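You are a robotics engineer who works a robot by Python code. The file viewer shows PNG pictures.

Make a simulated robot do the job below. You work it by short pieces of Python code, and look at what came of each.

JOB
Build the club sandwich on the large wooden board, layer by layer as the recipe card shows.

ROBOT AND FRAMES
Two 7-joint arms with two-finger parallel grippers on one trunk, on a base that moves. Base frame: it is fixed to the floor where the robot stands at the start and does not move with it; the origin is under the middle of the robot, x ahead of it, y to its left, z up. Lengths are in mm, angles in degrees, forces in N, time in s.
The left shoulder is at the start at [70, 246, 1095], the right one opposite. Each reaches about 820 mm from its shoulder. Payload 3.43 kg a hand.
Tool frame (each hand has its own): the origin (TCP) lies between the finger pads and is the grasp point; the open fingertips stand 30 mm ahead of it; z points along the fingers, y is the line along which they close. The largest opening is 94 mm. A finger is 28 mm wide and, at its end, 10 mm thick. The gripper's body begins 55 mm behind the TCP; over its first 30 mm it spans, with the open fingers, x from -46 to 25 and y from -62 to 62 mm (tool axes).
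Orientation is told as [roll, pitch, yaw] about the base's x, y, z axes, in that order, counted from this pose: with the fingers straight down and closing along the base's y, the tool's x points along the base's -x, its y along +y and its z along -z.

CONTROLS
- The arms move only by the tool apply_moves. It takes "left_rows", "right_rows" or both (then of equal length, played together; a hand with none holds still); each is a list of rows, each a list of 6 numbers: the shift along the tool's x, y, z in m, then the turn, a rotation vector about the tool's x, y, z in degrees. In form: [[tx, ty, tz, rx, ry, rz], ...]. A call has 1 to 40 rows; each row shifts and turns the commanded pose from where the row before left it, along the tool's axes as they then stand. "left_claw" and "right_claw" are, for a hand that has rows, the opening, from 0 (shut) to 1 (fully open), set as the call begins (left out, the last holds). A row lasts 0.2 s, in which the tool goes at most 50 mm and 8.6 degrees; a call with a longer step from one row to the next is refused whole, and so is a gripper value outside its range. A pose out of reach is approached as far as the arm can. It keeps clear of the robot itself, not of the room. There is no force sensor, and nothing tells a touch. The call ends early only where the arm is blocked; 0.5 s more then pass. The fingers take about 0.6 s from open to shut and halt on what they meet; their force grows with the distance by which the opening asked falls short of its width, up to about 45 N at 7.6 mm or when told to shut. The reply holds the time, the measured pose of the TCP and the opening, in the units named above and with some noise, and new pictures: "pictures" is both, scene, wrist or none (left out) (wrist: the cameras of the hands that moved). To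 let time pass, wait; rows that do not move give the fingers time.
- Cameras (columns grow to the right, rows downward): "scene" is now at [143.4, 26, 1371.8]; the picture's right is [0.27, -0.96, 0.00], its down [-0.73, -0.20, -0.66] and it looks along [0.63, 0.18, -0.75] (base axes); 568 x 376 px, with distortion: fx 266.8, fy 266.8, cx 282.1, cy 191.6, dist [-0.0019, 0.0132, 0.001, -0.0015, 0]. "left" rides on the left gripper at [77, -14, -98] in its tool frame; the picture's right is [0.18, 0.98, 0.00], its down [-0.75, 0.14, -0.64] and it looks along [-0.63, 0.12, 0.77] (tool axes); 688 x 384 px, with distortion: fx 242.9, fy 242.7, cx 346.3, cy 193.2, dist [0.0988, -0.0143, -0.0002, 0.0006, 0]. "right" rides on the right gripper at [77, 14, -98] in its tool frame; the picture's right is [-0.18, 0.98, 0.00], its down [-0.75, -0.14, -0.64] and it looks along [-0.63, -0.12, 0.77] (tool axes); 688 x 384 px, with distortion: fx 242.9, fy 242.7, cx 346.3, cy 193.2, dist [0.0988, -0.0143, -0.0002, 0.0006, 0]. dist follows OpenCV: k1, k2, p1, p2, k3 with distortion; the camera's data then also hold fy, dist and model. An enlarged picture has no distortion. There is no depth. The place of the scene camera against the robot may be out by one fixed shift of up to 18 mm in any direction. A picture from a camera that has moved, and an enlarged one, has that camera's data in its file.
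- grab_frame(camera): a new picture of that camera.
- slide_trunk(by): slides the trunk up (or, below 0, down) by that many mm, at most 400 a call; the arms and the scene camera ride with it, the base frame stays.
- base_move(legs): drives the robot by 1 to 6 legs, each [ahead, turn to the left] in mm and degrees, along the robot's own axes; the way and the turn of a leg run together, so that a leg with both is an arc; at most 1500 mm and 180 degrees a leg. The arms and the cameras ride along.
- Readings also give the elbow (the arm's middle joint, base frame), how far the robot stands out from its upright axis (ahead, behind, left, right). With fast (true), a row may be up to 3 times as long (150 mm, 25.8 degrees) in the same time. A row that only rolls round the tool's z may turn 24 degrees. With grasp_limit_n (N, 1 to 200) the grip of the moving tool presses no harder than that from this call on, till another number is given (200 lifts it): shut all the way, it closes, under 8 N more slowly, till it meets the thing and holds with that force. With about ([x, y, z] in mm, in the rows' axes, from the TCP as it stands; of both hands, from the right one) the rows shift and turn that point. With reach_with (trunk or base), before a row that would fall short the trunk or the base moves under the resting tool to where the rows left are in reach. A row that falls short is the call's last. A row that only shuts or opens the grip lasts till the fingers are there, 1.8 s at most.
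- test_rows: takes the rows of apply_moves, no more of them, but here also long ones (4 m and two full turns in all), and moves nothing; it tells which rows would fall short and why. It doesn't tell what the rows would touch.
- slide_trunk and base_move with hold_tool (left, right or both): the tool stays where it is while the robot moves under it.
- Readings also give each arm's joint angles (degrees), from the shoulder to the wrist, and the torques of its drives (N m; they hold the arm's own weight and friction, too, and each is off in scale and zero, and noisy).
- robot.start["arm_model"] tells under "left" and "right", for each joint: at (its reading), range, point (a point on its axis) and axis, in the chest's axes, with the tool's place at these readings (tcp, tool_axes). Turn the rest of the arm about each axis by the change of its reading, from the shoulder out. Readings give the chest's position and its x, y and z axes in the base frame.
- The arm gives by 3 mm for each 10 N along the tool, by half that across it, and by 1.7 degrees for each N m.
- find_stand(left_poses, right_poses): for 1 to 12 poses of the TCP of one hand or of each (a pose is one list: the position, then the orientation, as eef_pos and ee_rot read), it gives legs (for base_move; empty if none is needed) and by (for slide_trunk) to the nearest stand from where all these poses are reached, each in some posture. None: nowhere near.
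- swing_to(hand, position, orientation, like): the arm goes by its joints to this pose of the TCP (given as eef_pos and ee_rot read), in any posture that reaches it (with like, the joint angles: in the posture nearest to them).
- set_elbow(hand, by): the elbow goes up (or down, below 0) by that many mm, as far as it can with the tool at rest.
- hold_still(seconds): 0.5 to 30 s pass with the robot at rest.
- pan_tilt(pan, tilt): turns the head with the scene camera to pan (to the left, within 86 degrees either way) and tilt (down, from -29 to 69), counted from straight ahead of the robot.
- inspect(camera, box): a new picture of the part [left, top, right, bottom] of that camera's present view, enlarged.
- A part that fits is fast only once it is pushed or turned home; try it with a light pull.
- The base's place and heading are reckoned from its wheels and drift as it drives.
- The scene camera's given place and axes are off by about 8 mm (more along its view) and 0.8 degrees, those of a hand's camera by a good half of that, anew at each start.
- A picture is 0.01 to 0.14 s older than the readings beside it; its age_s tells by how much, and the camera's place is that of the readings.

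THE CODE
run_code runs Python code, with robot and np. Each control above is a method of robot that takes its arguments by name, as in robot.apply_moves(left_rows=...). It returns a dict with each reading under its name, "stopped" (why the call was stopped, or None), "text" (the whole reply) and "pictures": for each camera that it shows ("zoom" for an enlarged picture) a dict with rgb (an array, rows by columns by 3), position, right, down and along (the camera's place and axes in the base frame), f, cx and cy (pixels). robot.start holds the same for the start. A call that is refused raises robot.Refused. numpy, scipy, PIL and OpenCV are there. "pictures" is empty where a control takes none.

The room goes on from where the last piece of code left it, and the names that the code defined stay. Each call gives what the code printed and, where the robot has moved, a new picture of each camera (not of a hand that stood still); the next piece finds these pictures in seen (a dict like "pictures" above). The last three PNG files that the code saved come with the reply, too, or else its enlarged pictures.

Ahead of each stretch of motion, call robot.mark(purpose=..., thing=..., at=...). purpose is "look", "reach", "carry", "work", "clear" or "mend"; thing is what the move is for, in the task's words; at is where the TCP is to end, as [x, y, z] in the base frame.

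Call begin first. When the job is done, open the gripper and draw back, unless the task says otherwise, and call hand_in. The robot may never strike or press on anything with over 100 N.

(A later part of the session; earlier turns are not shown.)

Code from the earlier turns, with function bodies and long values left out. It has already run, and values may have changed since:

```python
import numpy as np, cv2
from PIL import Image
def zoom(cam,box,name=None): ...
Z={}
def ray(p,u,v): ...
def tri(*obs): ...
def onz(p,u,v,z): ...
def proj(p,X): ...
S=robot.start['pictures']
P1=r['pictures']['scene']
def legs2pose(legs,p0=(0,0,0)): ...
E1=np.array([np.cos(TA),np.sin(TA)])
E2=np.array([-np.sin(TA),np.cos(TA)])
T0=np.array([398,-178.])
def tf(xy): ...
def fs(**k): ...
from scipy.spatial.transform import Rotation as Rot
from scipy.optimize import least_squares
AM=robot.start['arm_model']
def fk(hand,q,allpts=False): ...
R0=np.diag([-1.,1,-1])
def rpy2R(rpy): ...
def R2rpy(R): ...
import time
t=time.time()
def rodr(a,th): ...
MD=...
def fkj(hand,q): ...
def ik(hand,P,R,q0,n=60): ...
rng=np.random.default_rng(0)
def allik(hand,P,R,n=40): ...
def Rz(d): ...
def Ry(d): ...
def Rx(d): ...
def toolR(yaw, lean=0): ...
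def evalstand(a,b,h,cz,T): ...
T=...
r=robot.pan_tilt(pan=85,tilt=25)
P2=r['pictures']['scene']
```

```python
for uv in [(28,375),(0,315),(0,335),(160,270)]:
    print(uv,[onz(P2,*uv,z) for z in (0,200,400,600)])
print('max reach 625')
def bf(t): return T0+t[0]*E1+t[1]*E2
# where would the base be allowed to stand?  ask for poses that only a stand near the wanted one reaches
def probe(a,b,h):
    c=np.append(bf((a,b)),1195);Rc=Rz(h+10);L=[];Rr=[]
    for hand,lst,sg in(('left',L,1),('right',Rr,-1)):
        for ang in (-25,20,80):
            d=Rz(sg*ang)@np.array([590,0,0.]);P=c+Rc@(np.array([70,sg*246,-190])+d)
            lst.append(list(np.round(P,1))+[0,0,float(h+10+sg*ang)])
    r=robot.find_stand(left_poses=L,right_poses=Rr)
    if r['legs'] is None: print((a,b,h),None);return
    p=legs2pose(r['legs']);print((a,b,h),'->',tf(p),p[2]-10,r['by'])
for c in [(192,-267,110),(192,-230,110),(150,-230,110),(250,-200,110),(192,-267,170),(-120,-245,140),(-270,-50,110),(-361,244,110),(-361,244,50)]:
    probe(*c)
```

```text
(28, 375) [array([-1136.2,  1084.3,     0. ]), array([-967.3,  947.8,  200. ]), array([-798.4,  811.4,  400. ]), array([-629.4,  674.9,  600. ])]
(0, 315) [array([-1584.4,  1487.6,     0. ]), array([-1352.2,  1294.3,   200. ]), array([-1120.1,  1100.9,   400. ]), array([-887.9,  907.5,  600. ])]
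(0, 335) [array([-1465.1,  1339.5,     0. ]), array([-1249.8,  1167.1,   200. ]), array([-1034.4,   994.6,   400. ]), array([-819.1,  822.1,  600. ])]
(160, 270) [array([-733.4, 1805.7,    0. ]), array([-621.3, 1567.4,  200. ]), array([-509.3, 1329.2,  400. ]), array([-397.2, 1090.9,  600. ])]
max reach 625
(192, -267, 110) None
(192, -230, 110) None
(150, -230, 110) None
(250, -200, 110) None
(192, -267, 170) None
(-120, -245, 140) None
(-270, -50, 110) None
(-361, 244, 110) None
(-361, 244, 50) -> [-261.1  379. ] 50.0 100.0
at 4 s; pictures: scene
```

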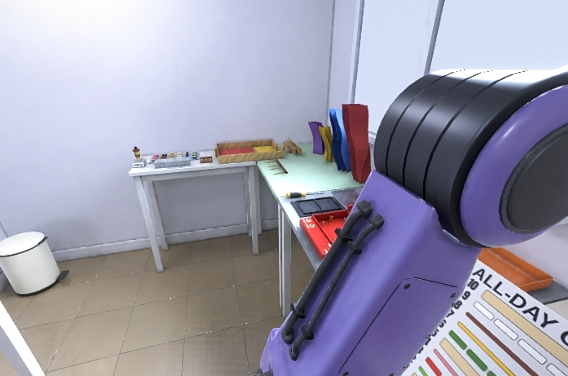

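```python
st=robot.start['robot x, y, heading']
legs=[[0,106.5],[-245,0],[-494,74.5],[-257,0],[0,-56]]
p=tuple(st)
for i in range(len(legs)):
    pp=legs2pose(legs[:i+1],st);print(pp,tf(pp),pp[2]-10)
end=np.append(pp[:2],0)+Rz(pp[2])@np.array([342,-110,1245.])
robot.mark(purpose='reach',thing='bread (stand at the side of the table)',at=[float(v) for v in end])
r=robot.slide_trunk(by=100);print(r['stopped'],r['left_eef_pos'],r['right_eef_pos'])
r=robot.pan_tilt(pan=-28,tilt=48)
r=robot.base_move(legs=legs[:3]);print(r['text'])
```

```text
[ -2.2   1.7 106.7] [-362.9  246.5] 96.7
[  68.2 -233.   106.7] [-334.3    3.1] 96.7
[ 440.1 -503.6  181.2] [ -15.1 -328. ] 171.2
[ 697.  -498.2  181.2] [ 238.8 -367.3] 171.2
[ 697.  -498.2  125.2] [ 238.8 -367.3] 115.19999999999999
None [511.6, 312.8, 1263.9] [342.5, -109.7, 1243.4]
t: 20.0
left_eef_pos: [-416.6, -161.1, 1265.6]
left_ee_rot: [-0.1, 0.1, 130.2]
left_grip_width: 94.0
left_joint angles: [163.7, 1.6, -8.9, 80.3, 32.0, -100.4, 21.8]
left_joint torques: [14.19, -3.75, 1.16, -7.88, -0.11, -0.08, -0.19]
left_elbow: [-163.1, -380.6, 1465.3]
right_eef_pos: [13.6, -18.5, 1245.1]
right_ee_rot: [0.0, 0.1, 130.1]
right_grip_width: 94.1
right_joint angles: [149.3, 40.3, 71.2, 115.0, 101.0, 113.7, -149.1]
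right_joint torques: [7.38, -1.78, 4.46, -5.08, 0.01, 0.16, 0.06]
right_elbow: [337.9, 68.7, 1396.4]
trunk travel left (down, up): [-775.0, 65.0]
robot x, y, heading: [154.3, -351.3, 129.8]
stands out: [564.0, 272.0, 374.0, 483.0]
chest position: [150.2, -350.6, 1195.7]
chest axes: [[-0.6461, 0.7632, -0.0001], [-0.7632, -0.6461, 0.0], [-0.0001, 0.0001, 1.0]]
head pan, tilt: [-27.9, 48.0]
stopped in leg 3: the robot was blocked (the scanner: something stands in the base's way); the commanded pose is now the measured one
at 20 s; pictures: scene, right, left
```

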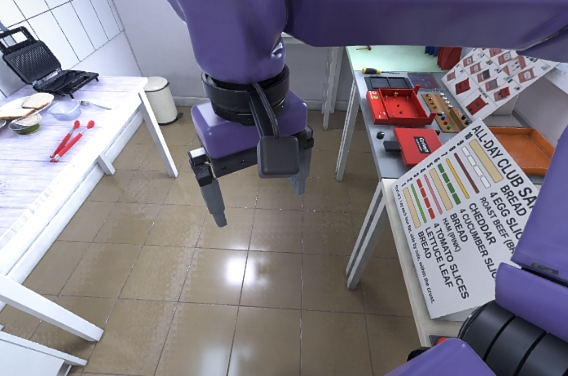

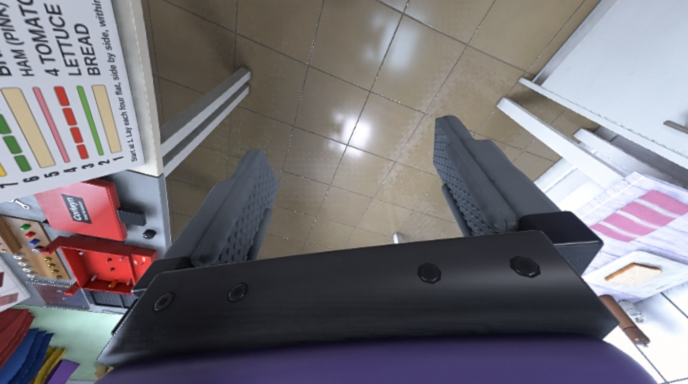

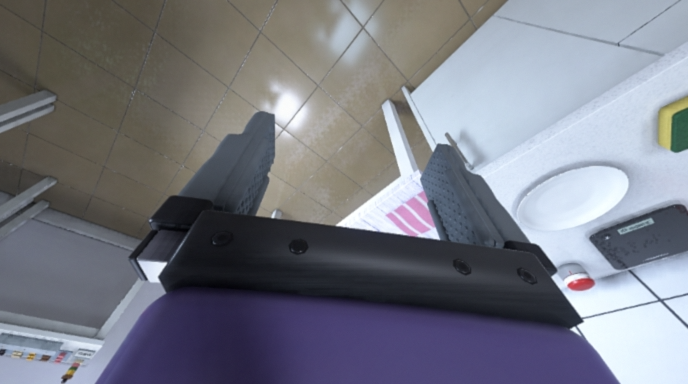

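```python
P3=seen['scene'];L3=seen['left'];R3=seen['right']
def ortho(p,xr,yr,z,res):
    xs=np.arange(xr[1],xr[0],-res);ys=np.arange(yr[1],yr[0],-res)
    X,Y=np.meshgrid(xs,ys,indexing='ij');W=np.stack([X.ravel(),Y.ravel(),np.full(X.size,z)],1)
    D=W-np.array(p['position']);cz=D@np.array(p['along']);a=D@np.array(p['right'])/cz;b=D@np.array(p['down'])/cz
    r2=a*a+b*b;ok=(cz>0)&(r2<3.5)
    if 'dist' in p:
        k1,k2,p1,p2,k3=p['dist'];g=1+k1*r2+k2*r2*r2
        a,b=a*g+2*p1*a*b+p2*(r2+2*a*a),b*g+p1*(r2+2*b*b)+2*p2*a*b
    u=np.where(ok,p['f']*a+p['cx'],-10);v=np.where(ok,p.get('fy',p['f'])*b+p['cy'],-10)
    return cv2.remap(p['rgb'],u.reshape(X.shape).astype('f4'),v.reshape(X.shape).astype('f4'),cv2.INTER_CUBIC)
xr,yr,res=(-1200,1300),(-1700,800),5
ims=[]
for p in (P1,P3,L3,S['right']):
    im=ortho(p,xr,yr,0,res)
    c=lambda x,y:(int((yr[1]-y)/res),int((xr[1]-x)/res))
    cv2.circle(im,c(154,-351),int(272/res),(255,0,0),1);cv2.line(im,c(154,-351),c(154-175,-351+208),(255,0,0),1)
    cv2.circle(im,c(0,0),3,(0,255,0),-1);cv2.circle(im,c(697,-498),3,(0,255,255),-1)
    ims.append(im)
Image.fromarray(np.vstack([np.hstack(ims[:2]),np.hstack(ims[2:])])).save('a.png')
```

```text
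at 20 s; pictures: a.png
```

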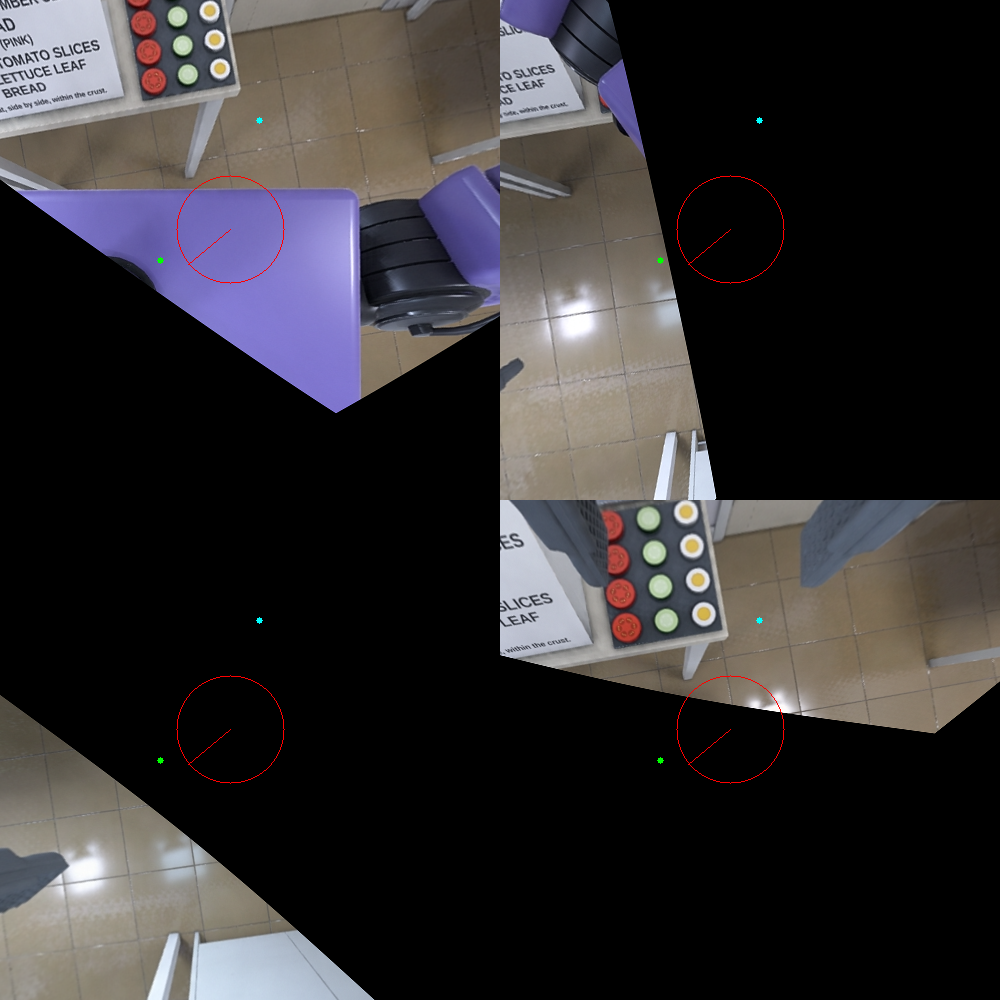

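```python
st=r['robot x, y, heading']
legs=[[-120,0],[-300,57],[-255,0],[0,-57]]
for i in range(len(legs)):
    pp=legs2pose(legs[:i+1],st);print(pp,tf(pp),pp[2]-10)
end=np.append(pp[:2],0)+Rz(pp[2])@np.array([342,-110,1245.])
robot.mark(purpose='reach',thing='bread (stand at the side of the table)',at=[float(v) for v in end])
r=robot.base_move(legs=legs);print(r['text'])
```

```text
[ 231.1 -443.5  129.8] [-210.5 -232.5] 119.80000000000001
[ 498.5 -549.9  186.8] [  34.4 -383.7] 176.8
[ 751.7 -519.7  186.8] [ 289.  -397.9] 176.8
[ 751.7 -519.7  129.8] [ 289.  -397.9] 119.80000000000001
t: 22.5
left_eef_pos: [-414.7, -166.8, 1265.2]
left_ee_rot: [-0.1, 0.0, 130.3]
left_grip_width: 94.0
left_joint angles: [163.7, 1.6, -8.9, 80.3, 32.0, -100.4, 21.8]
left_joint torques: [14.01, -3.76, 1.02, -7.8, -0.07, -0.08, -0.2]
left_elbow: [-162.4, -385.6, 1463.7]
right_eef_pos: [16.7, -21.1, 1245.8]
right_ee_rot: [0.0, 0.0, 130.4]
right_grip_width: 94.1
right_joint angles: [149.3, 40.3, 71.2, 115.0, 101.0, 113.7, -149.1]
right_joint torques: [7.27, -1.06, 4.42, -4.92, 0.08, 0.12, 0.02]
right_elbow: [339.1, 65.3, 1397.2]
trunk travel left (down, up): [-775.0, 65.0]
robot x, y, heading: [155.2, -353.5, 130.1]
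stands out: [564.0, 272.0, 374.0, 483.0]
chest position: [153.9, -354.0, 1196.0]
chest axes: [[-0.6472, 0.7623, -0.0001], [-0.7623, -0.6472, 0.0], [-0.0001, 0.0, 1.0]]
head pan, tilt: [-27.9, 48.0]
stopped in leg 1: the robot was blocked (the scanner: something stands in the base's way); the commanded pose is now the measured one
at 22 s; pictures: scene, right, left
```

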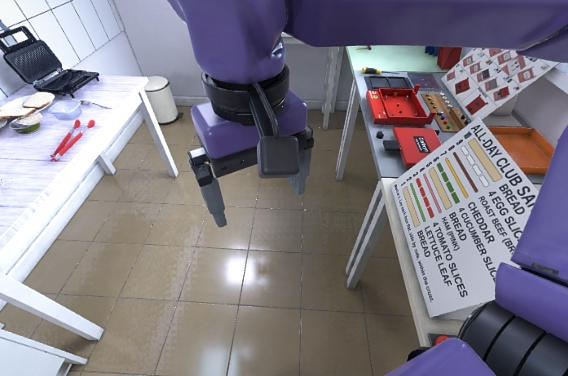

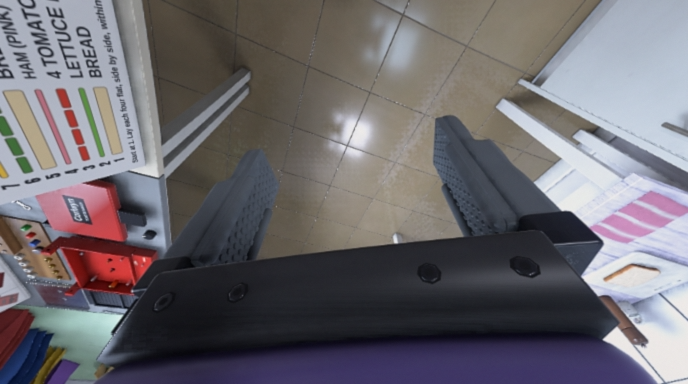

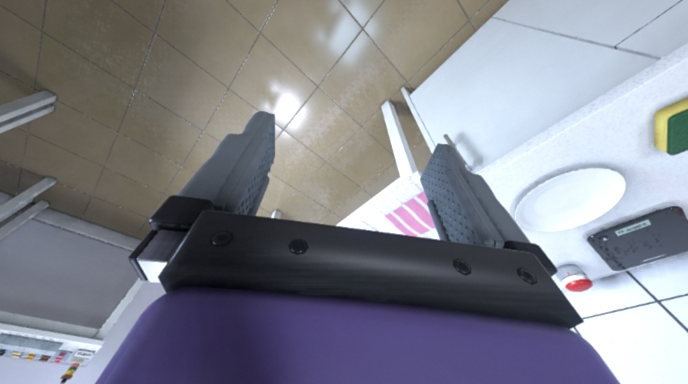

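```python
robot.mark(purpose='look',thing='what blocks the base',at=[-415,-167,1265])
rows=[[0,0,0,0,0,a] for a in (14,22,23,23,23,23,16,8)]
print(robot.test_rows(left_rows=rows)['text'])
r=robot.apply_moves(left_rows=rows,pictures='wrist');print(r['text'])
L4=r['pictures']['left']
Image.fromarray(L4['rgb']).resize((1376,768),Image.LANCZOS).save('a.png')
```

```text
every row is in reach
t: 24.5
left_eef_pos: [-414.0, -166.7, 1265.2]
left_ee_rot: [-0.1, 0.0, -21.7]
left_grip_width: 94.0
left_joint angles: [158.4, 33.0, 28.0, 80.5, -1.5, -113.0, -97.6]
left_joint torques: [13.94, -6.55, 6.5, -6.08, -0.13, -0.09, -0.26]
left_elbow: [-264.8, -464.3, 1419.4]
right_eef_pos: [16.6, -21.0, 1245.8]
right_ee_rot: [0.0, 0.0, 130.4]
right_grip_width: 94.1
right_joint angles: [149.3, 40.3, 71.2, 115.0, 101.0, 113.7, -149.1]
right_joint torques: [7.6, -1.9, 4.52, -5.01, 0.07, 0.13, -0.01]
right_elbow: [339.1, 65.3, 1397.2]
left joints allow a turn about the tool's z of: [120.0, -300.0]
trunk travel left (down, up): [-775.0, 65.0]
robot x, y, heading: [155.2, -353.5, 130.1]
stands out: [598.0, 272.0, 468.0, 483.0]
chest position: [153.8, -354.0, 1196.0]
chest axes: [[-0.6472, 0.7623, -0.0002], [-0.7623, -0.6472, -0.0001], [-0.0002, 0.0001, 1.0]]
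head pan, tilt: [-27.9, 48.0]
at 25 s; pictures: scene, left, a.png
```

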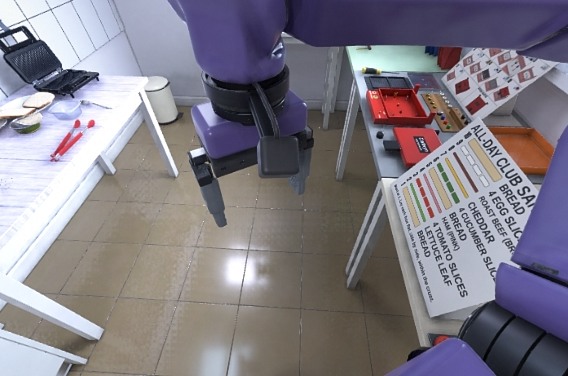

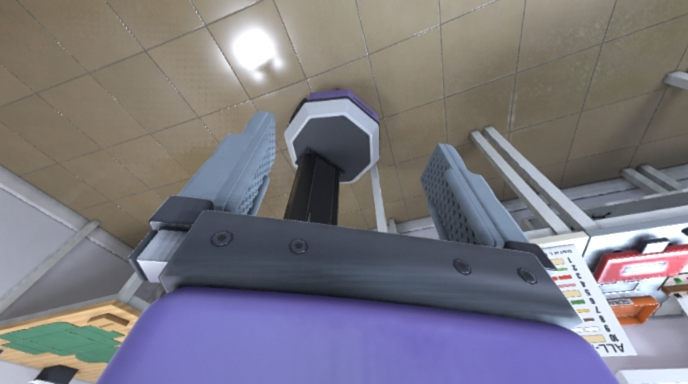

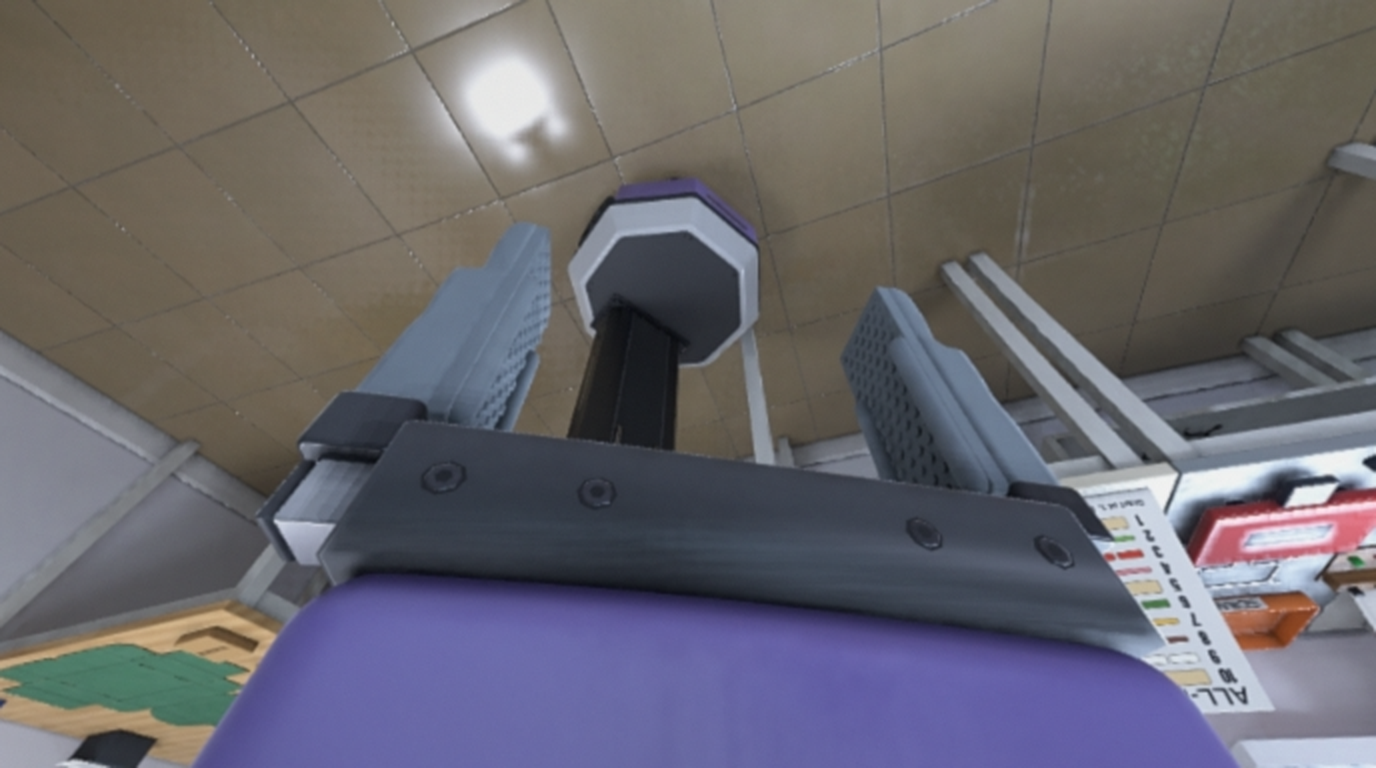

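```python
Z['base']=zoom('left',[270,70,410,240],'a.png')
xr,yr,res=(-400,1000),(-1100,300),2.5
ims=[]
for z in (0,250):
    im=ortho(L4,xr,yr,z,res)
    c=lambda x,y:(int((yr[1]-y)/res),int((xr[1]-x)/res))
    cv2.circle(im,c(155,-353),int(272/res),(255,0,0),1);cv2.line(im,c(155,-353),c(155-175,-353+208),(255,0,0),1)
    cv2.circle(im,c(410,-138),3,(0,255,0),-1)
    ims.append(im)
Image.fromarray(np.hstack(ims)).save('b.png')
print('other leg',onz(L4,945/2,266/2,0),tf(onz(L4,945/2,266/2,0)))
```

```text
other leg [310.3 445.7   0. ] [ 22.  629.5]
at 25 s; pictures: a.png, b.png
```

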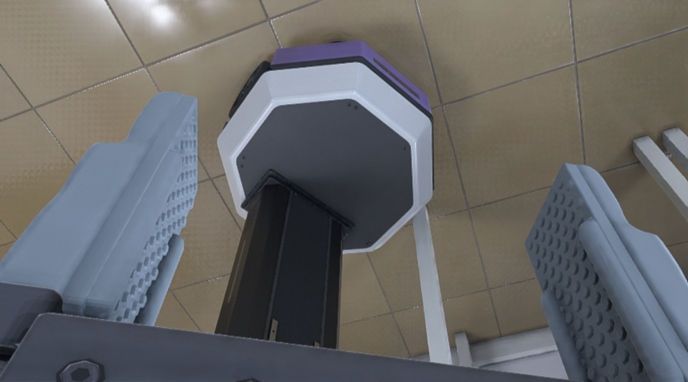

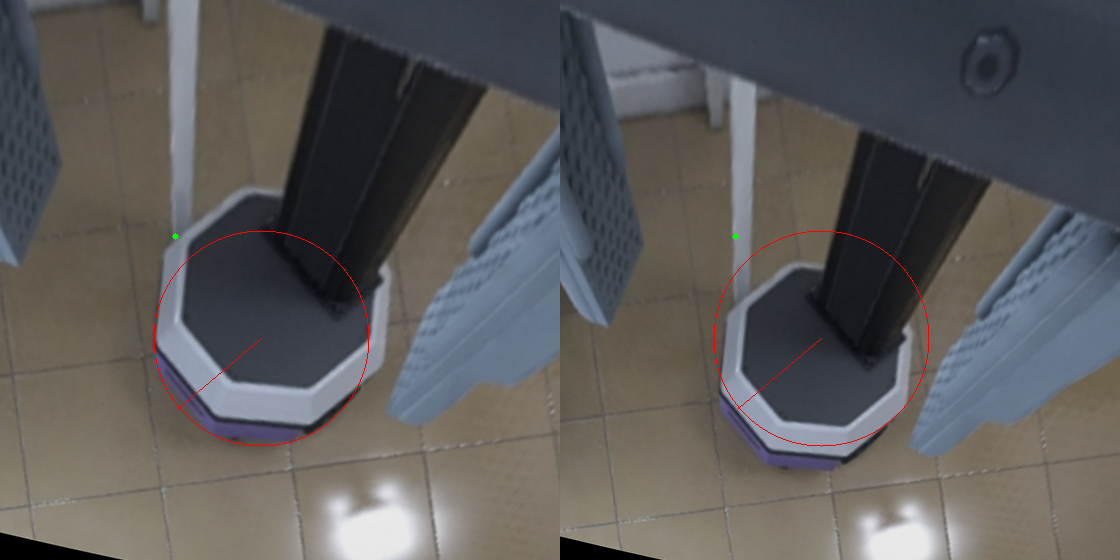

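```python
st=r['robot x, y, heading']
legs=[[0,-25],[-70,0],[-390,86],[-275,0],[0,-61]]
for i in range(len(legs)):
    pp=legs2pose(legs[:i+1],st);print(pp,tf(pp),pp[2]-10)
end=np.append(pp[:2],0)+Rz(pp[2])@np.array([342,-110,1245.])
robot.mark(purpose='reach',thing='bread (stand at the side of the table)',at=[float(v) for v in end])
r=robot.base_move(legs=legs);print(r['text'])
```

```text
[ 155.2 -353.5  105.1] [-269.6 -130.7] 95.1
[ 173.4 -421.1  105.1] [-263.4 -200.4] 95.1
[ 474.3 -608.4  191.1] [   0.4 -437.1] 181.1
[ 744.2 -555.4  191.1] [ 275.4 -431.8] 181.1
[ 744.2 -555.4  130.1] [ 275.4 -431.8] 120.1
t: 35.1
left_eef_pos: [155.8, -369.2, 1265.6]
left_ee_rot: [0.2, -0.1, -16.9]
left_grip_width: 94.0
left_joint angles: [158.3, 33.0, 27.9, 80.2, -1.1, -113.1, -97.7]
left_joint torques: [14.35, -6.62, 6.69, -6.53, -0.1, -0.14, -0.2]
left_elbow: [329.1, -653.5, 1416.1]
right_eef_pos: [573.2, -190.3, 1244.6]
right_ee_rot: [0.0, 0.1, 135.0]
right_grip_width: 94.1
right_joint angles: [149.3, 40.2, 71.3, 115.0, 101.1, 113.6, -149.0]
right_joint torques: [7.44, -2.07, 4.57, -5.14, 0.07, 0.2, 0.01]
right_elbow: [888.1, -74.9, 1396.0]
trunk travel left (down, up): [-775.0, 65.0]
robot x, y, heading: [742.5, -509.6, 135.0]
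stands out: [599.0, 272.0, 468.0, 482.0]
chest position: [738.2, -509.9, 1195.2]
chest axes: [[-0.7084, 0.7058, -0.0004], [-0.7058, -0.7084, -0.0001], [-0.0003, 0.0002, 1.0]]
head pan, tilt: [-27.9, 48.0]
cut short: leg 3
at 35 s; pictures: scene, right, left
```

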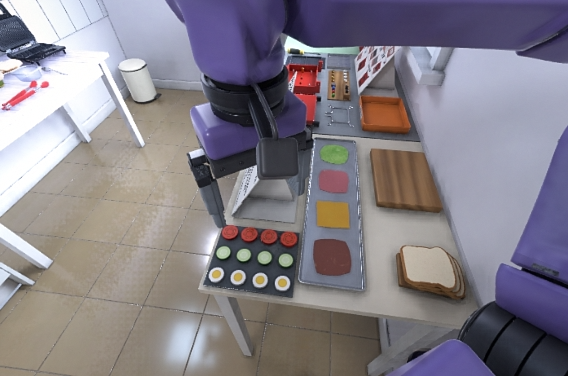

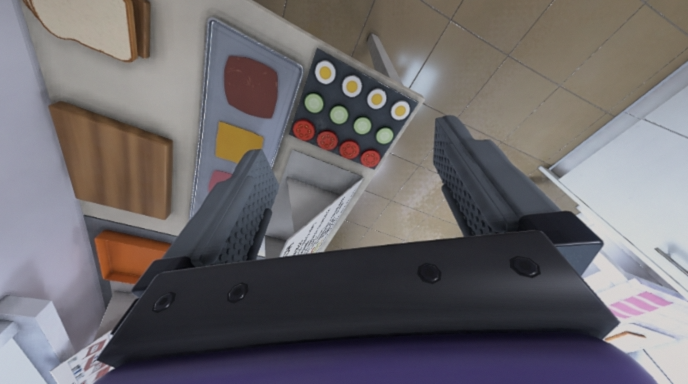

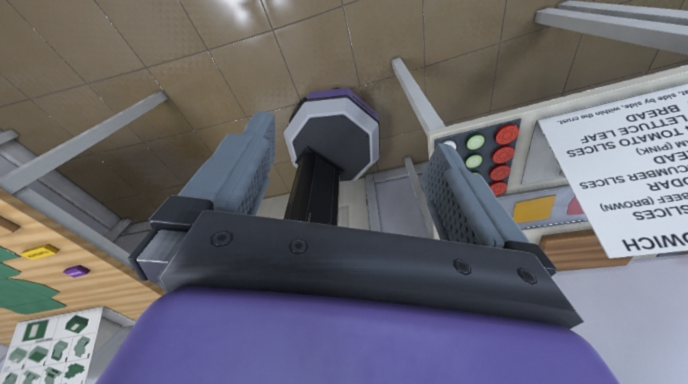

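```python
P5=seen['scene'];R5=seen['right'];L5=seen['left']
Z={}
Z['br_s']=zoom('scene',[385,235,480,310],'a.png')
Z['br_r']=zoom('right',[10,0,170,85],'b.png')
Z['tray_s']=zoom('scene',[290,130,460,300],'c.png')
```

```text
at 35 s; pictures: a.png, b.png, c.png
```

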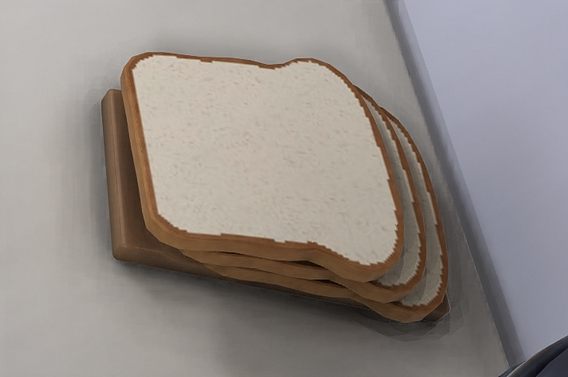

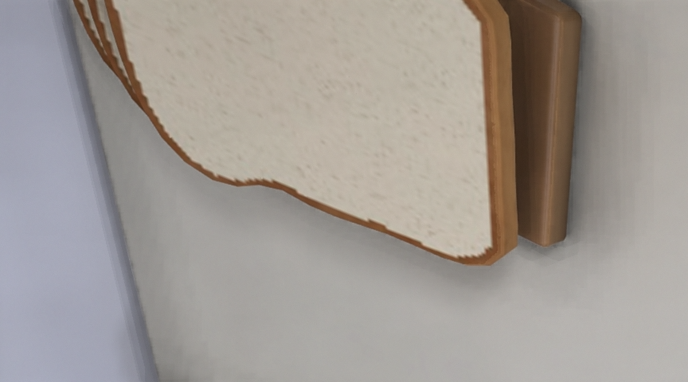

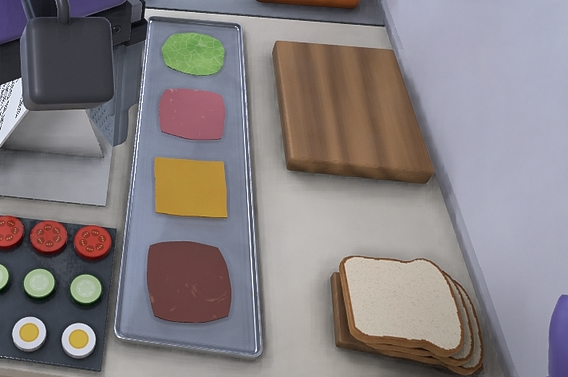

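```python
SZ={'scene':(568,376),'left':(688,384),'right':(688,384)}
F0={'scene':266.8,'left':242.9,'right':242.9}
def hires(cam,box=None,scale=3):
    W,H=SZ[cam];box=box or [0,0,W,H]
    tw,th=W/scale*0.9,H/scale*0.9
    nx=int(np.ceil((box[2]-box[0])/tw));ny=int(np.ceil((box[3]-box[1])/th))
    xs=np.linspace(box[0],box[2],nx+1);ys=np.linspace(box[1],box[3],ny+1)
    T=[]
    for i in range(nx):
        for j in range(ny):
            b=[int(max(0,xs[i]-3)),int(max(0,ys[j]-3)),int(min(W,xs[i+1]+4)),int(min(H,ys[j+1]+4))]
            T.append(robot.inspect(camera=cam,box=b)['pictures']['zoom'])
    f=F0[cam]*scale
    x0=min(-t['cx']/t['f'] for t in T);x1=max((t['rgb'].shape[1]-t['cx'])/t['f'] for t in T)
    y0=min(-t['cy']/t['f'] for t in T);y1=max((t['rgb'].shape[0]-t['cy'])/t['f'] for t in T)
    w,h=int((x1-x0)*f),int((y1-y0)*f);cx,cy=-x0*f,-y0*f
    acc=np.zeros((h,w,3),'f4');ws=np.zeros((h,w),'f4')
    for t in T:
        s=f/t['f'];M=np.array([[s,0,cx-s*t['cx']],[0,s,cy-s*t['cy']]])
        hh,ww=t['rgb'].shape[:2]
        wt=np.minimum.outer(np.minimum(np.arange(hh),np.arange(hh)[::-1]),np.minimum(np.arange(ww),np.arange(ww)[::-1])).astype('f4')
        wt=cv2.warpAffine(wt,M,(w,h));acc+=cv2.warpAffine(t['rgb'].astype('f4'),M,(w,h),flags=cv2.INTER_LINEAR,borderMode=cv2.BORDER_REPLICATE)*wt[...,None];ws+=wt
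    out=dict(rgb=np.clip(acc/np.maximum(ws,1e-6)[...,None],0,255).astype('u1'),f=f,cx=cx,cy=cy,cam=cam)
    for k in('position','right','down','along'): out[k]=np.mean([t[k] for t in T],0)
    return out
def save(p,name): Image.fromarray(p['rgb'] if isinstance(p,dict) else p).save(name)
t=time.time()
HS=hires('scene',[190,130,480,315],4.5);HR=hires('right',[10,0,440,230],3)
print(time.time()-t,HS['rgb'].shape,HR['rgb'].shape)
save(HS,'a.png');save(HR,'b.png')
np.set_printoptions(precision=4);print({k:v for k,v in HR.items() if k!='rgb'});print({k:v for k,v in R5.items() if k!='rgb'});np.set_printoptions(precision=1)
```

```text
16.140646934509277 (866, 1339, 3) (672, 1384, 3)
{'f': 728.7, 'cx': 993.2040865384615, 'cy': 550.7768402154398, 'cam': 'right', 'position': array([ 617.7, -254.8, 1341. ]), 'right': array([-0.8249, -0.5654,  0.0021]), 'down': array([-0.4323,  0.6331,  0.6422]), 'along': array([-0.3644,  0.5288, -0.7665])}
{'position': array([ 617.7, -254.8, 1341. ]), 'right': array([-0.8249, -0.5654,  0.0021]), 'down': array([-0.4323,  0.6331,  0.6422]), 'along': array([-0.3644,  0.5288, -0.7665]), 'f': 242.9, 'cx': 346.3, 'cy': 193.2, 'fy': 242.7, 'dist': array([ 0.0988, -0.0143, -0.0002,  0.0006,  0.    ]), 'model': 'radial', 'age_s': 0.117}
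at 35 s; pictures: a.png, b.png
```

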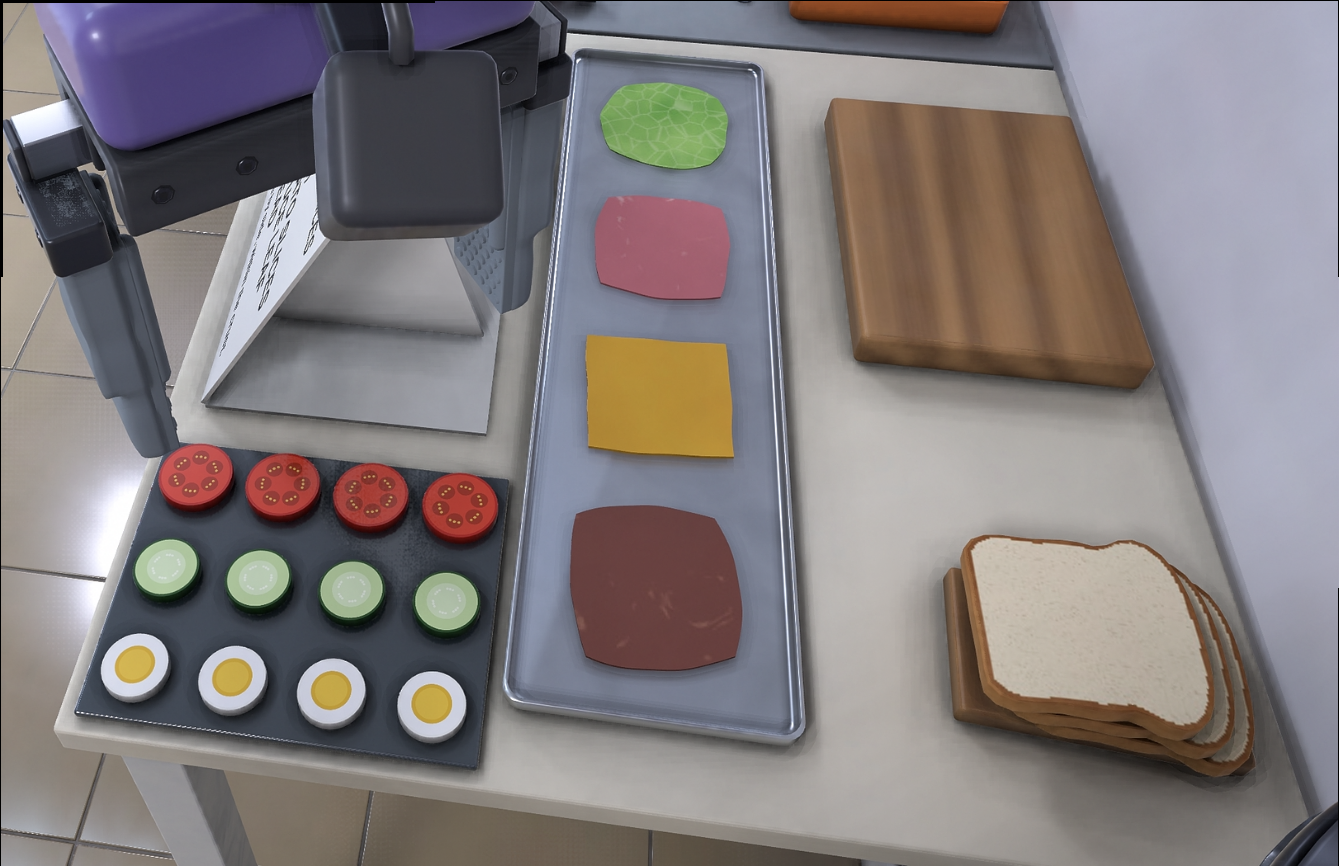

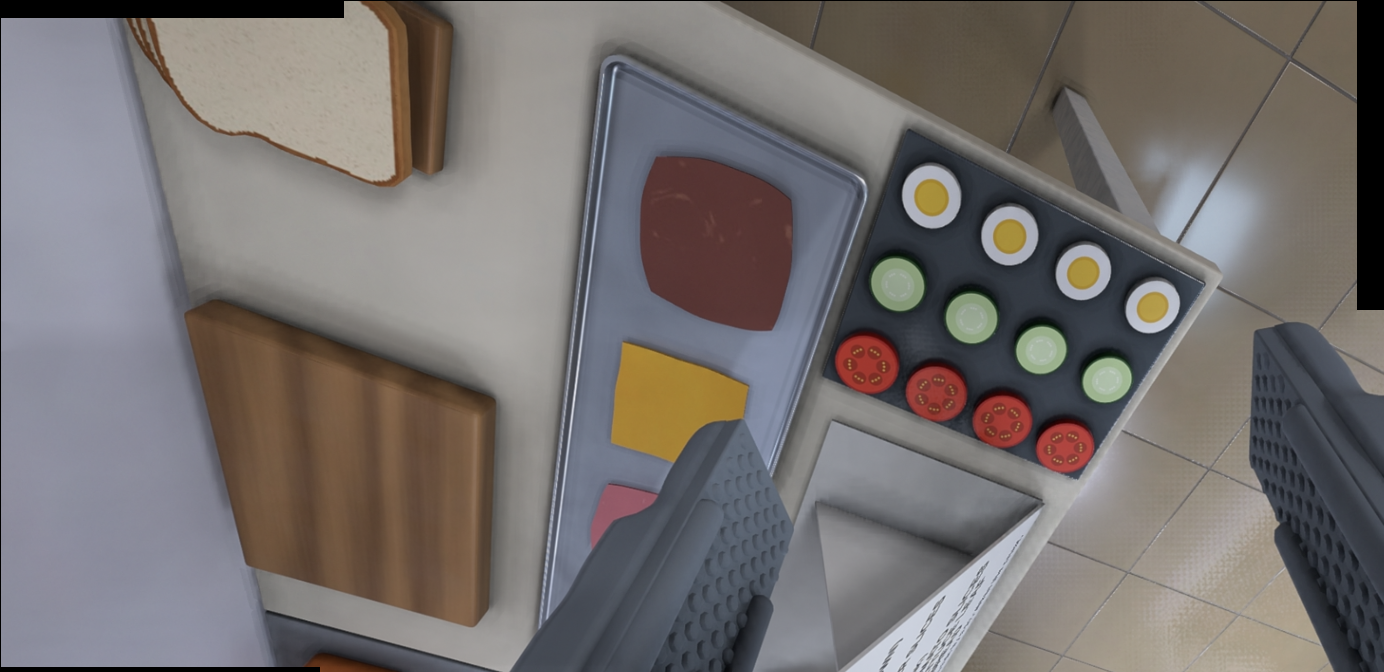

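```python
HL=hires('left',[425,100,620,280],3);save(HL,'a.png')
OBS=[] # (name, picture, u, v)
M={'egg0':((135,665),(1152,306)),'egg1':((232,678),(1083,272)),'egg2':((331,691),(1010,236)),'egg3':((432,704),(931,197)),
'cuc0':((167,567),(1107,380)),'cuc1':((259,578),(1041,350)),'cuc2':((352,590),(972,318)),'cuc3':((447,601),(897,285)),
'tom0':((196,474),(1066,447)),'tom1':((283,484),(1002,421)),'tom2':((371,494),(936,394)),'tom3':((461,505),(867,364)),
'sh_beef0':((576,514),(773,330)),'sh_beef1':((715,518),(651,290)),'sh_beef2':((735,657),(657,157)),'sh_beef3':((585,656),(792,201)),
'sh_ch2':((733,456),(623,342)),'sh_ch3':((589,446),(748,385)),'sh_ch1':((727,344),(611,443)),'sh_ham2':((721,297),(609,485)),
'cb1':((486,433),(833,421)),'sl2':((477,767),(908,129)),'sl1':((509,480),(823,376)),'sl3':((75,713),(1204,283))}
for n,(a,b) in M.items():
    OBS+=[(n,HS,*a),(n,HR,*b)];print(n,tri((HS,*a),(HR,*b)))
```

```text
egg0 (array([ 446.5, -169.8,  901.6]), [6.9, 6.9])
egg1 (array([ 492. , -158.8,  891.3]), [7.6, 7.6])
egg2 (array([ 538.7, -146.2,  877. ]), [8.4, 8.4])
egg3 (array([ 588.4, -131.9,  859.1]), [8.6, 8.6])
cuc0 (array([ 445.5, -123.1,  920.8]), [7.0, 7.0])
cuc1 (array([ 488.7, -110.6,  909. ]), [7.7, 7.7])
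cuc2 (array([531.9, -94.2, 887.7]), [8.5, 8.5])
cuc3 (array([578.6, -71.9, 856.8]), [8.7, 8.7])
tom0 (array([451.6, -86.3, 956.5]), [6.3, 6.3])
tom1 (array([488.6, -68.4, 936.2]), [7.2, 7.2])
tom2 (array([525.3, -41.5, 900.3]), [8.2, 8.2])
tom3 (array([568.7, -11.1, 858.6]), [9.0, 9.0])
sh_beef0 (array([633.9,  36.4, 800.9]), [9.0, 9.0])
sh_beef1 (array([723.4,  71.9, 780.5]), [8.4, 8.4])
sh_beef2 (array([746.4, -30. , 797.1]), [8.5, 8.5])
sh_beef3 (array([659.9, -64.9, 819. ]), [8.9, 8.9])
sh_ch2 (array([731.6, 142.2, 757.3]), [7.4, 7.4])
sh_ch3 (array([630.8, 106.8, 777.5]), [8.3, 8.3])
sh_ch1 (array([719.3, 302.4, 693.1]), [6.0, 6.0])
sh_ham2 (array([709.6, 389.1, 657.4]), [4.8, 4.8])
cb1 (array([563.3,  68.5, 820.9]), [9.2, 9.2])
sl2 (array([ 618.6, -152.3,  845.7]), [9.1, 9.1])
sl1 (array([587. ,  39.5, 817.1]), [9.2, 9.2])
sl3 (array([ 423.6, -196.1,  886.6]), [6.8, 6.8])
at 35 s; pictures: a.png
```

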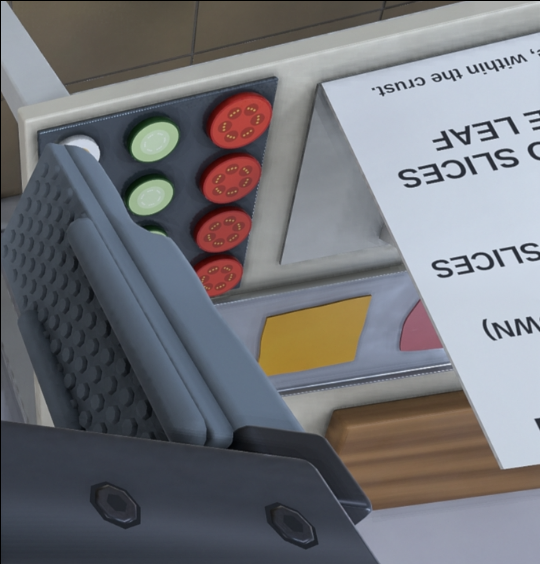

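```python
for n,uv in {'cuc0':(154,139),'cuc1':(151,195),'tom0':(241,123),'tom1':(232,180),'tom2':(225,231),'sh_ch3':(266,317),'sh_ch2':(259,376),'sh_ch1':(355,362),'sh_ch0':(372,294),'cb1':(281,264),'sl3':(38,131)}.items(): OBS.append((n,HL,*uv))
OBS.append(('sh_ch0',HS,586,335))
CAL={c:np.zeros(6) for c in('scene','left','right')}   # camera-frame shift (mm), rotation (deg)
def corr(p,cal=None):
    c=(cal or CAL)[p['cam']];Rm=np.array([p['right'],p['down'],p['along']]).T
    Rm=Rot.from_matrix(Rm).as_matrix()
    R2=Rm@Rot.from_rotvec(np.radians(c[3:])).as_matrix()
    q=dict(p);q['position']=np.array(p['position'])+Rm@c[:3];q['right'],q['down'],q['along']=R2.T
    return q
def group(n):
    for g in('egg','cuc','tom','sh_','sl'):
        if n.startswith(g): return g
    return None
def BA(OBS,verbose=True,posesig=(0.4,0.08)):
    names=sorted({o[0] for o in OBS if sum(x[0]==o[0] for x in OBS)>1 or group(o[0])});cams=['scene','left','right']
    pics=[];[pics.append(o[1]) for o in OBS if not any(o[1] is p for p in pics)]
    groups=sorted({group(n) for n in names if group(n)})
    X0=np.array([onz([o for o in OBS if o[0]==n][-1][1],*[o for o in OBS if o[0]==n][-1][2:],835) for n in names])
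    per=[[(names.index(o[0]),o[2],o[3]) for o in OBS if o[1] is p and o[0] in names] for p in pics]
    sig={'scene':np.array([11,11,13,.6,.6,.6]),'left':np.array([3,3,4,.35,.35,.35]),'right':np.array([3,3,4,.35,.35,.35])}
    nP=len(pics)
    def unpack(x): return {c:x[6*i:6*i+6] for i,c in enumerate(cams)},x[18:18+6*nP].reshape(-1,6),x[18+6*nP:18+6*nP+len(groups)],x[18+6*nP+len(groups):].reshape(-1,3)
    ps=np.array([posesig[0]]*3+[posesig[1]]*3)
    def f(x):
        cal,dp,gz,X=unpack(x);e=[]
        for k,p in enumerate(pics):
            q=corr(p,{p['cam']:cal[p['cam']]+dp[k]});a=np.array(per[k])
            e.append(((proj(q,X[a[:,0].astype(int)])-a[:,1:])/1.0).ravel())
        for c in cams: e.append(cal[c]/sig[c])
        e.append((dp/ps).ravel())
        e.append(np.array([(X[i,2]-gz[groups.index(group(n))])/0.5 for i,n in enumerate(names) if group(n)]))
        return np.concatenate(e)
    s=least_squares(f,np.concatenate([np.zeros(18+6*nP),np.full(len(groups),835.),X0.ravel()]),loss='soft_l1',f_scale=2,x_scale='jac')
    cal,dp,gz,X=unpack(s.x);sd=np.sqrt(np.diag(np.linalg.pinv(s.jac.T@s.jac)));sdc,_,sdz,_=unpack(sd)
    if verbose:
        for c in cams: print(c,np.round(cal[c],2).tolist(),'+-',np.round(sdc[c],2).tolist())
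        print(dict(zip(groups,np.round(gz,1))),sdz,'rms',np.sqrt(np.mean(s.fun**2)),'max',np.abs(s.fun).max())
    return cal,dict(zip(names,X)),dict(zip(groups,gz))
cal,PT,GZ=BA(OBS);CAL.update(cal)
for n in PT: print(n,PT[n],tf(PT[n]))
```

```text
scene [-9.3, 3.95, 2.1, 0.19, -0.31, 0.59] +- [4.41, 4.29, 4.3, 0.33, 0.36, 0.26]
left [-2.1, 1.42, -1.05, -0.38, -0.13, -0.15] +- [2.87, 2.99, 3.69, 0.31, 0.25, 0.29]
right [-1.47, 0.78, 4.03, 0.01, -0.26, 0.08] +- [2.99, 2.71, 3.56, 0.29, 0.3, 0.24]
{'cuc': np.float64(831.7), 'egg': np.float64(832.9), 'sh_': np.float64(825.7), 'sl': np.float64(823.4), 'tom': np.float64(834.1)} [6.7 7.5 7.8 6.6 6.8] rms 0.36684360870774446 max 1.7143546983865576
cb1 [558.   65.6 822.8] [199.8 212.1]
cuc0 [403.  -88.7 831.7] [20.5 87.1]
cuc1 [458.5 -79.6 831.7] [76.6 86.4]
cuc2 [513.8 -71.3 831.7] [132.6  85. ]
cuc3 [569.4 -61.9 831.7] [188.9  84.5]
egg0 [ 413.3 -150.4  832.9] [19.8 24.5]
egg1 [ 468.4 -141.7  832.8] [75.7 23.5]
egg2 [ 523.6 -132.9  832.8] [131.5  22.6]
egg3 [ 579.2 -124.   832.9] [187.8  21.7]
sh_beef0 [628.   20.4 825.7] [261.  155.4]
sh_beef1 [710.9  41.7 825.8] [346.3 162. ]
sh_beef2 [734.2 -45.3 825.7] [354.2  72.3]
sh_beef3 [652.9 -69.1 825.7] [270.   62.9]
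sh_ch0 [603.8 164.2 825.8] [262.1 301.3]
sh_ch1 [699.1 184.3 825.9] [359.5 304.5]
sh_ch2 [715.6  91.6 825.6] [359.6 210.4]
sh_ch3 [625.6  72.3 825.7] [267.6 207. ]
sh_ham2 [688.8 227.3 825.7] [356.8 348.7]
sl1 [581.7  34.3 823.4] [217.8 177.2]
sl2 [ 610.8 -146.8  823.5] [215.   -6.2]
sl3 [ 390.2 -181.7  823.4] [-8.3 -2.3]
tom0 [393.4 -24.8 834.3] [ 22.1 151.7]
tom1 [448.8 -15.7 834.1] [ 78.2 151. ]
tom2 [503.8  -6.6 834. ] [133.9 150.5]
tom3 [559.5   1.2 834.1] [190.1 148.5]
at 35 s; pictures: none, as the robot has not moved
```

```python
TA=np.radians(9.2);E1=np.array([np.cos(TA),np.sin(TA)]);E2=np.array([-np.sin(TA),np.cos(TA)]);T0=np.array([385,-198.])
def bf3(e1,e2,z): return np.append(T0+e1*E1+e2*E2,z)
def tf3(P): return np.append(tf(P),P[2])
def sample(p,W):
    sh=W.shape[:2];W=W.reshape(-1,3)
    D=W-np.array(p['position']);cz=D@np.array(p['along']);a=D@np.array(p['right'])/cz;b=D@np.array(p['down'])/cz
    r2=a*a+b*b;ok=(cz>0)&(r2<3.5)
    if 'dist' in p:
        k1,k2,p1,p2,k3=p['dist'];g=1+k1*r2+k2*r2*r2
        a,b=a*g+2*p1*a*b+p2*(r2+2*a*a),b*g+p1*(r2+2*b*b)+2*p2*a*b
    u=np.where(ok,p['f']*a+p['cx'],-10);v=np.where(ok,p.get('fy',p['f'])*b+p['cy'],-10)
    return cv2.remap(p['rgb'],u.reshape(sh).astype('f4'),v.reshape(sh).astype('f4'),cv2.INTER_CUBIC)
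def top(p,e1r,e2r,z,s=4,grid=10):
    # top view in the table frame: e1 to the right, e2 up; s px per mm
    a=np.arange(e1r[0],e1r[1],1/s);b=np.arange(e2r[1],e2r[0],-1/s);A,B=np.meshgrid(a,b)
    W=np.stack([T0[0]+A*E1[0]+B*E2[0],T0[1]+A*E1[1]+B*E2[1],np.full(A.shape,float(z))],-1)
    im=sample(corr(p) if 'cam' in p else p,W).copy()
    if grid:
        for g in range(int(np.ceil(e1r[0]/grid))*grid,int(e1r[1]),grid):
            x=int((g-e1r[0])*s)
            if g%(2*grid)==0: cv2.putText(im,str(g),(x-12,12),0,0.4,(255,255,0),1)
            for h in range(int(np.ceil(e2r[0]/grid))*grid,int(e2r[1]),grid):
                y=int((e2r[1]-h)*s);cv2.circle(im,(x,y),1,(0,255,255) if (g%(2*grid) or h%(2*grid)) else (255,0,255),-1)
        for h in range(int(np.ceil(e2r[0]/(2*grid)))*2*grid,int(e2r[1]),2*grid): cv2.putText(im,str(h),(0,int((e2r[1]-h)*s)+4),0,0.4,(255,255,0),1)
    return im
rows=[]
for z in (865,875):
    rows.append(np.hstack([top(p,(470,660),(50,190),z,3.5) for p in (HS,HR)]))
save(np.vstack(rows),'a.png')
save(np.hstack([top(HS,(-20,700),(-20,680),825,1.2,20)]),'b.png')
save(np.hstack([top(p,(420,700),(300,640),845,2,10) for p in (HS,HR)]),'c.png')
```

```text
at 35 s; pictures: a.png, b.png, c.png
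```

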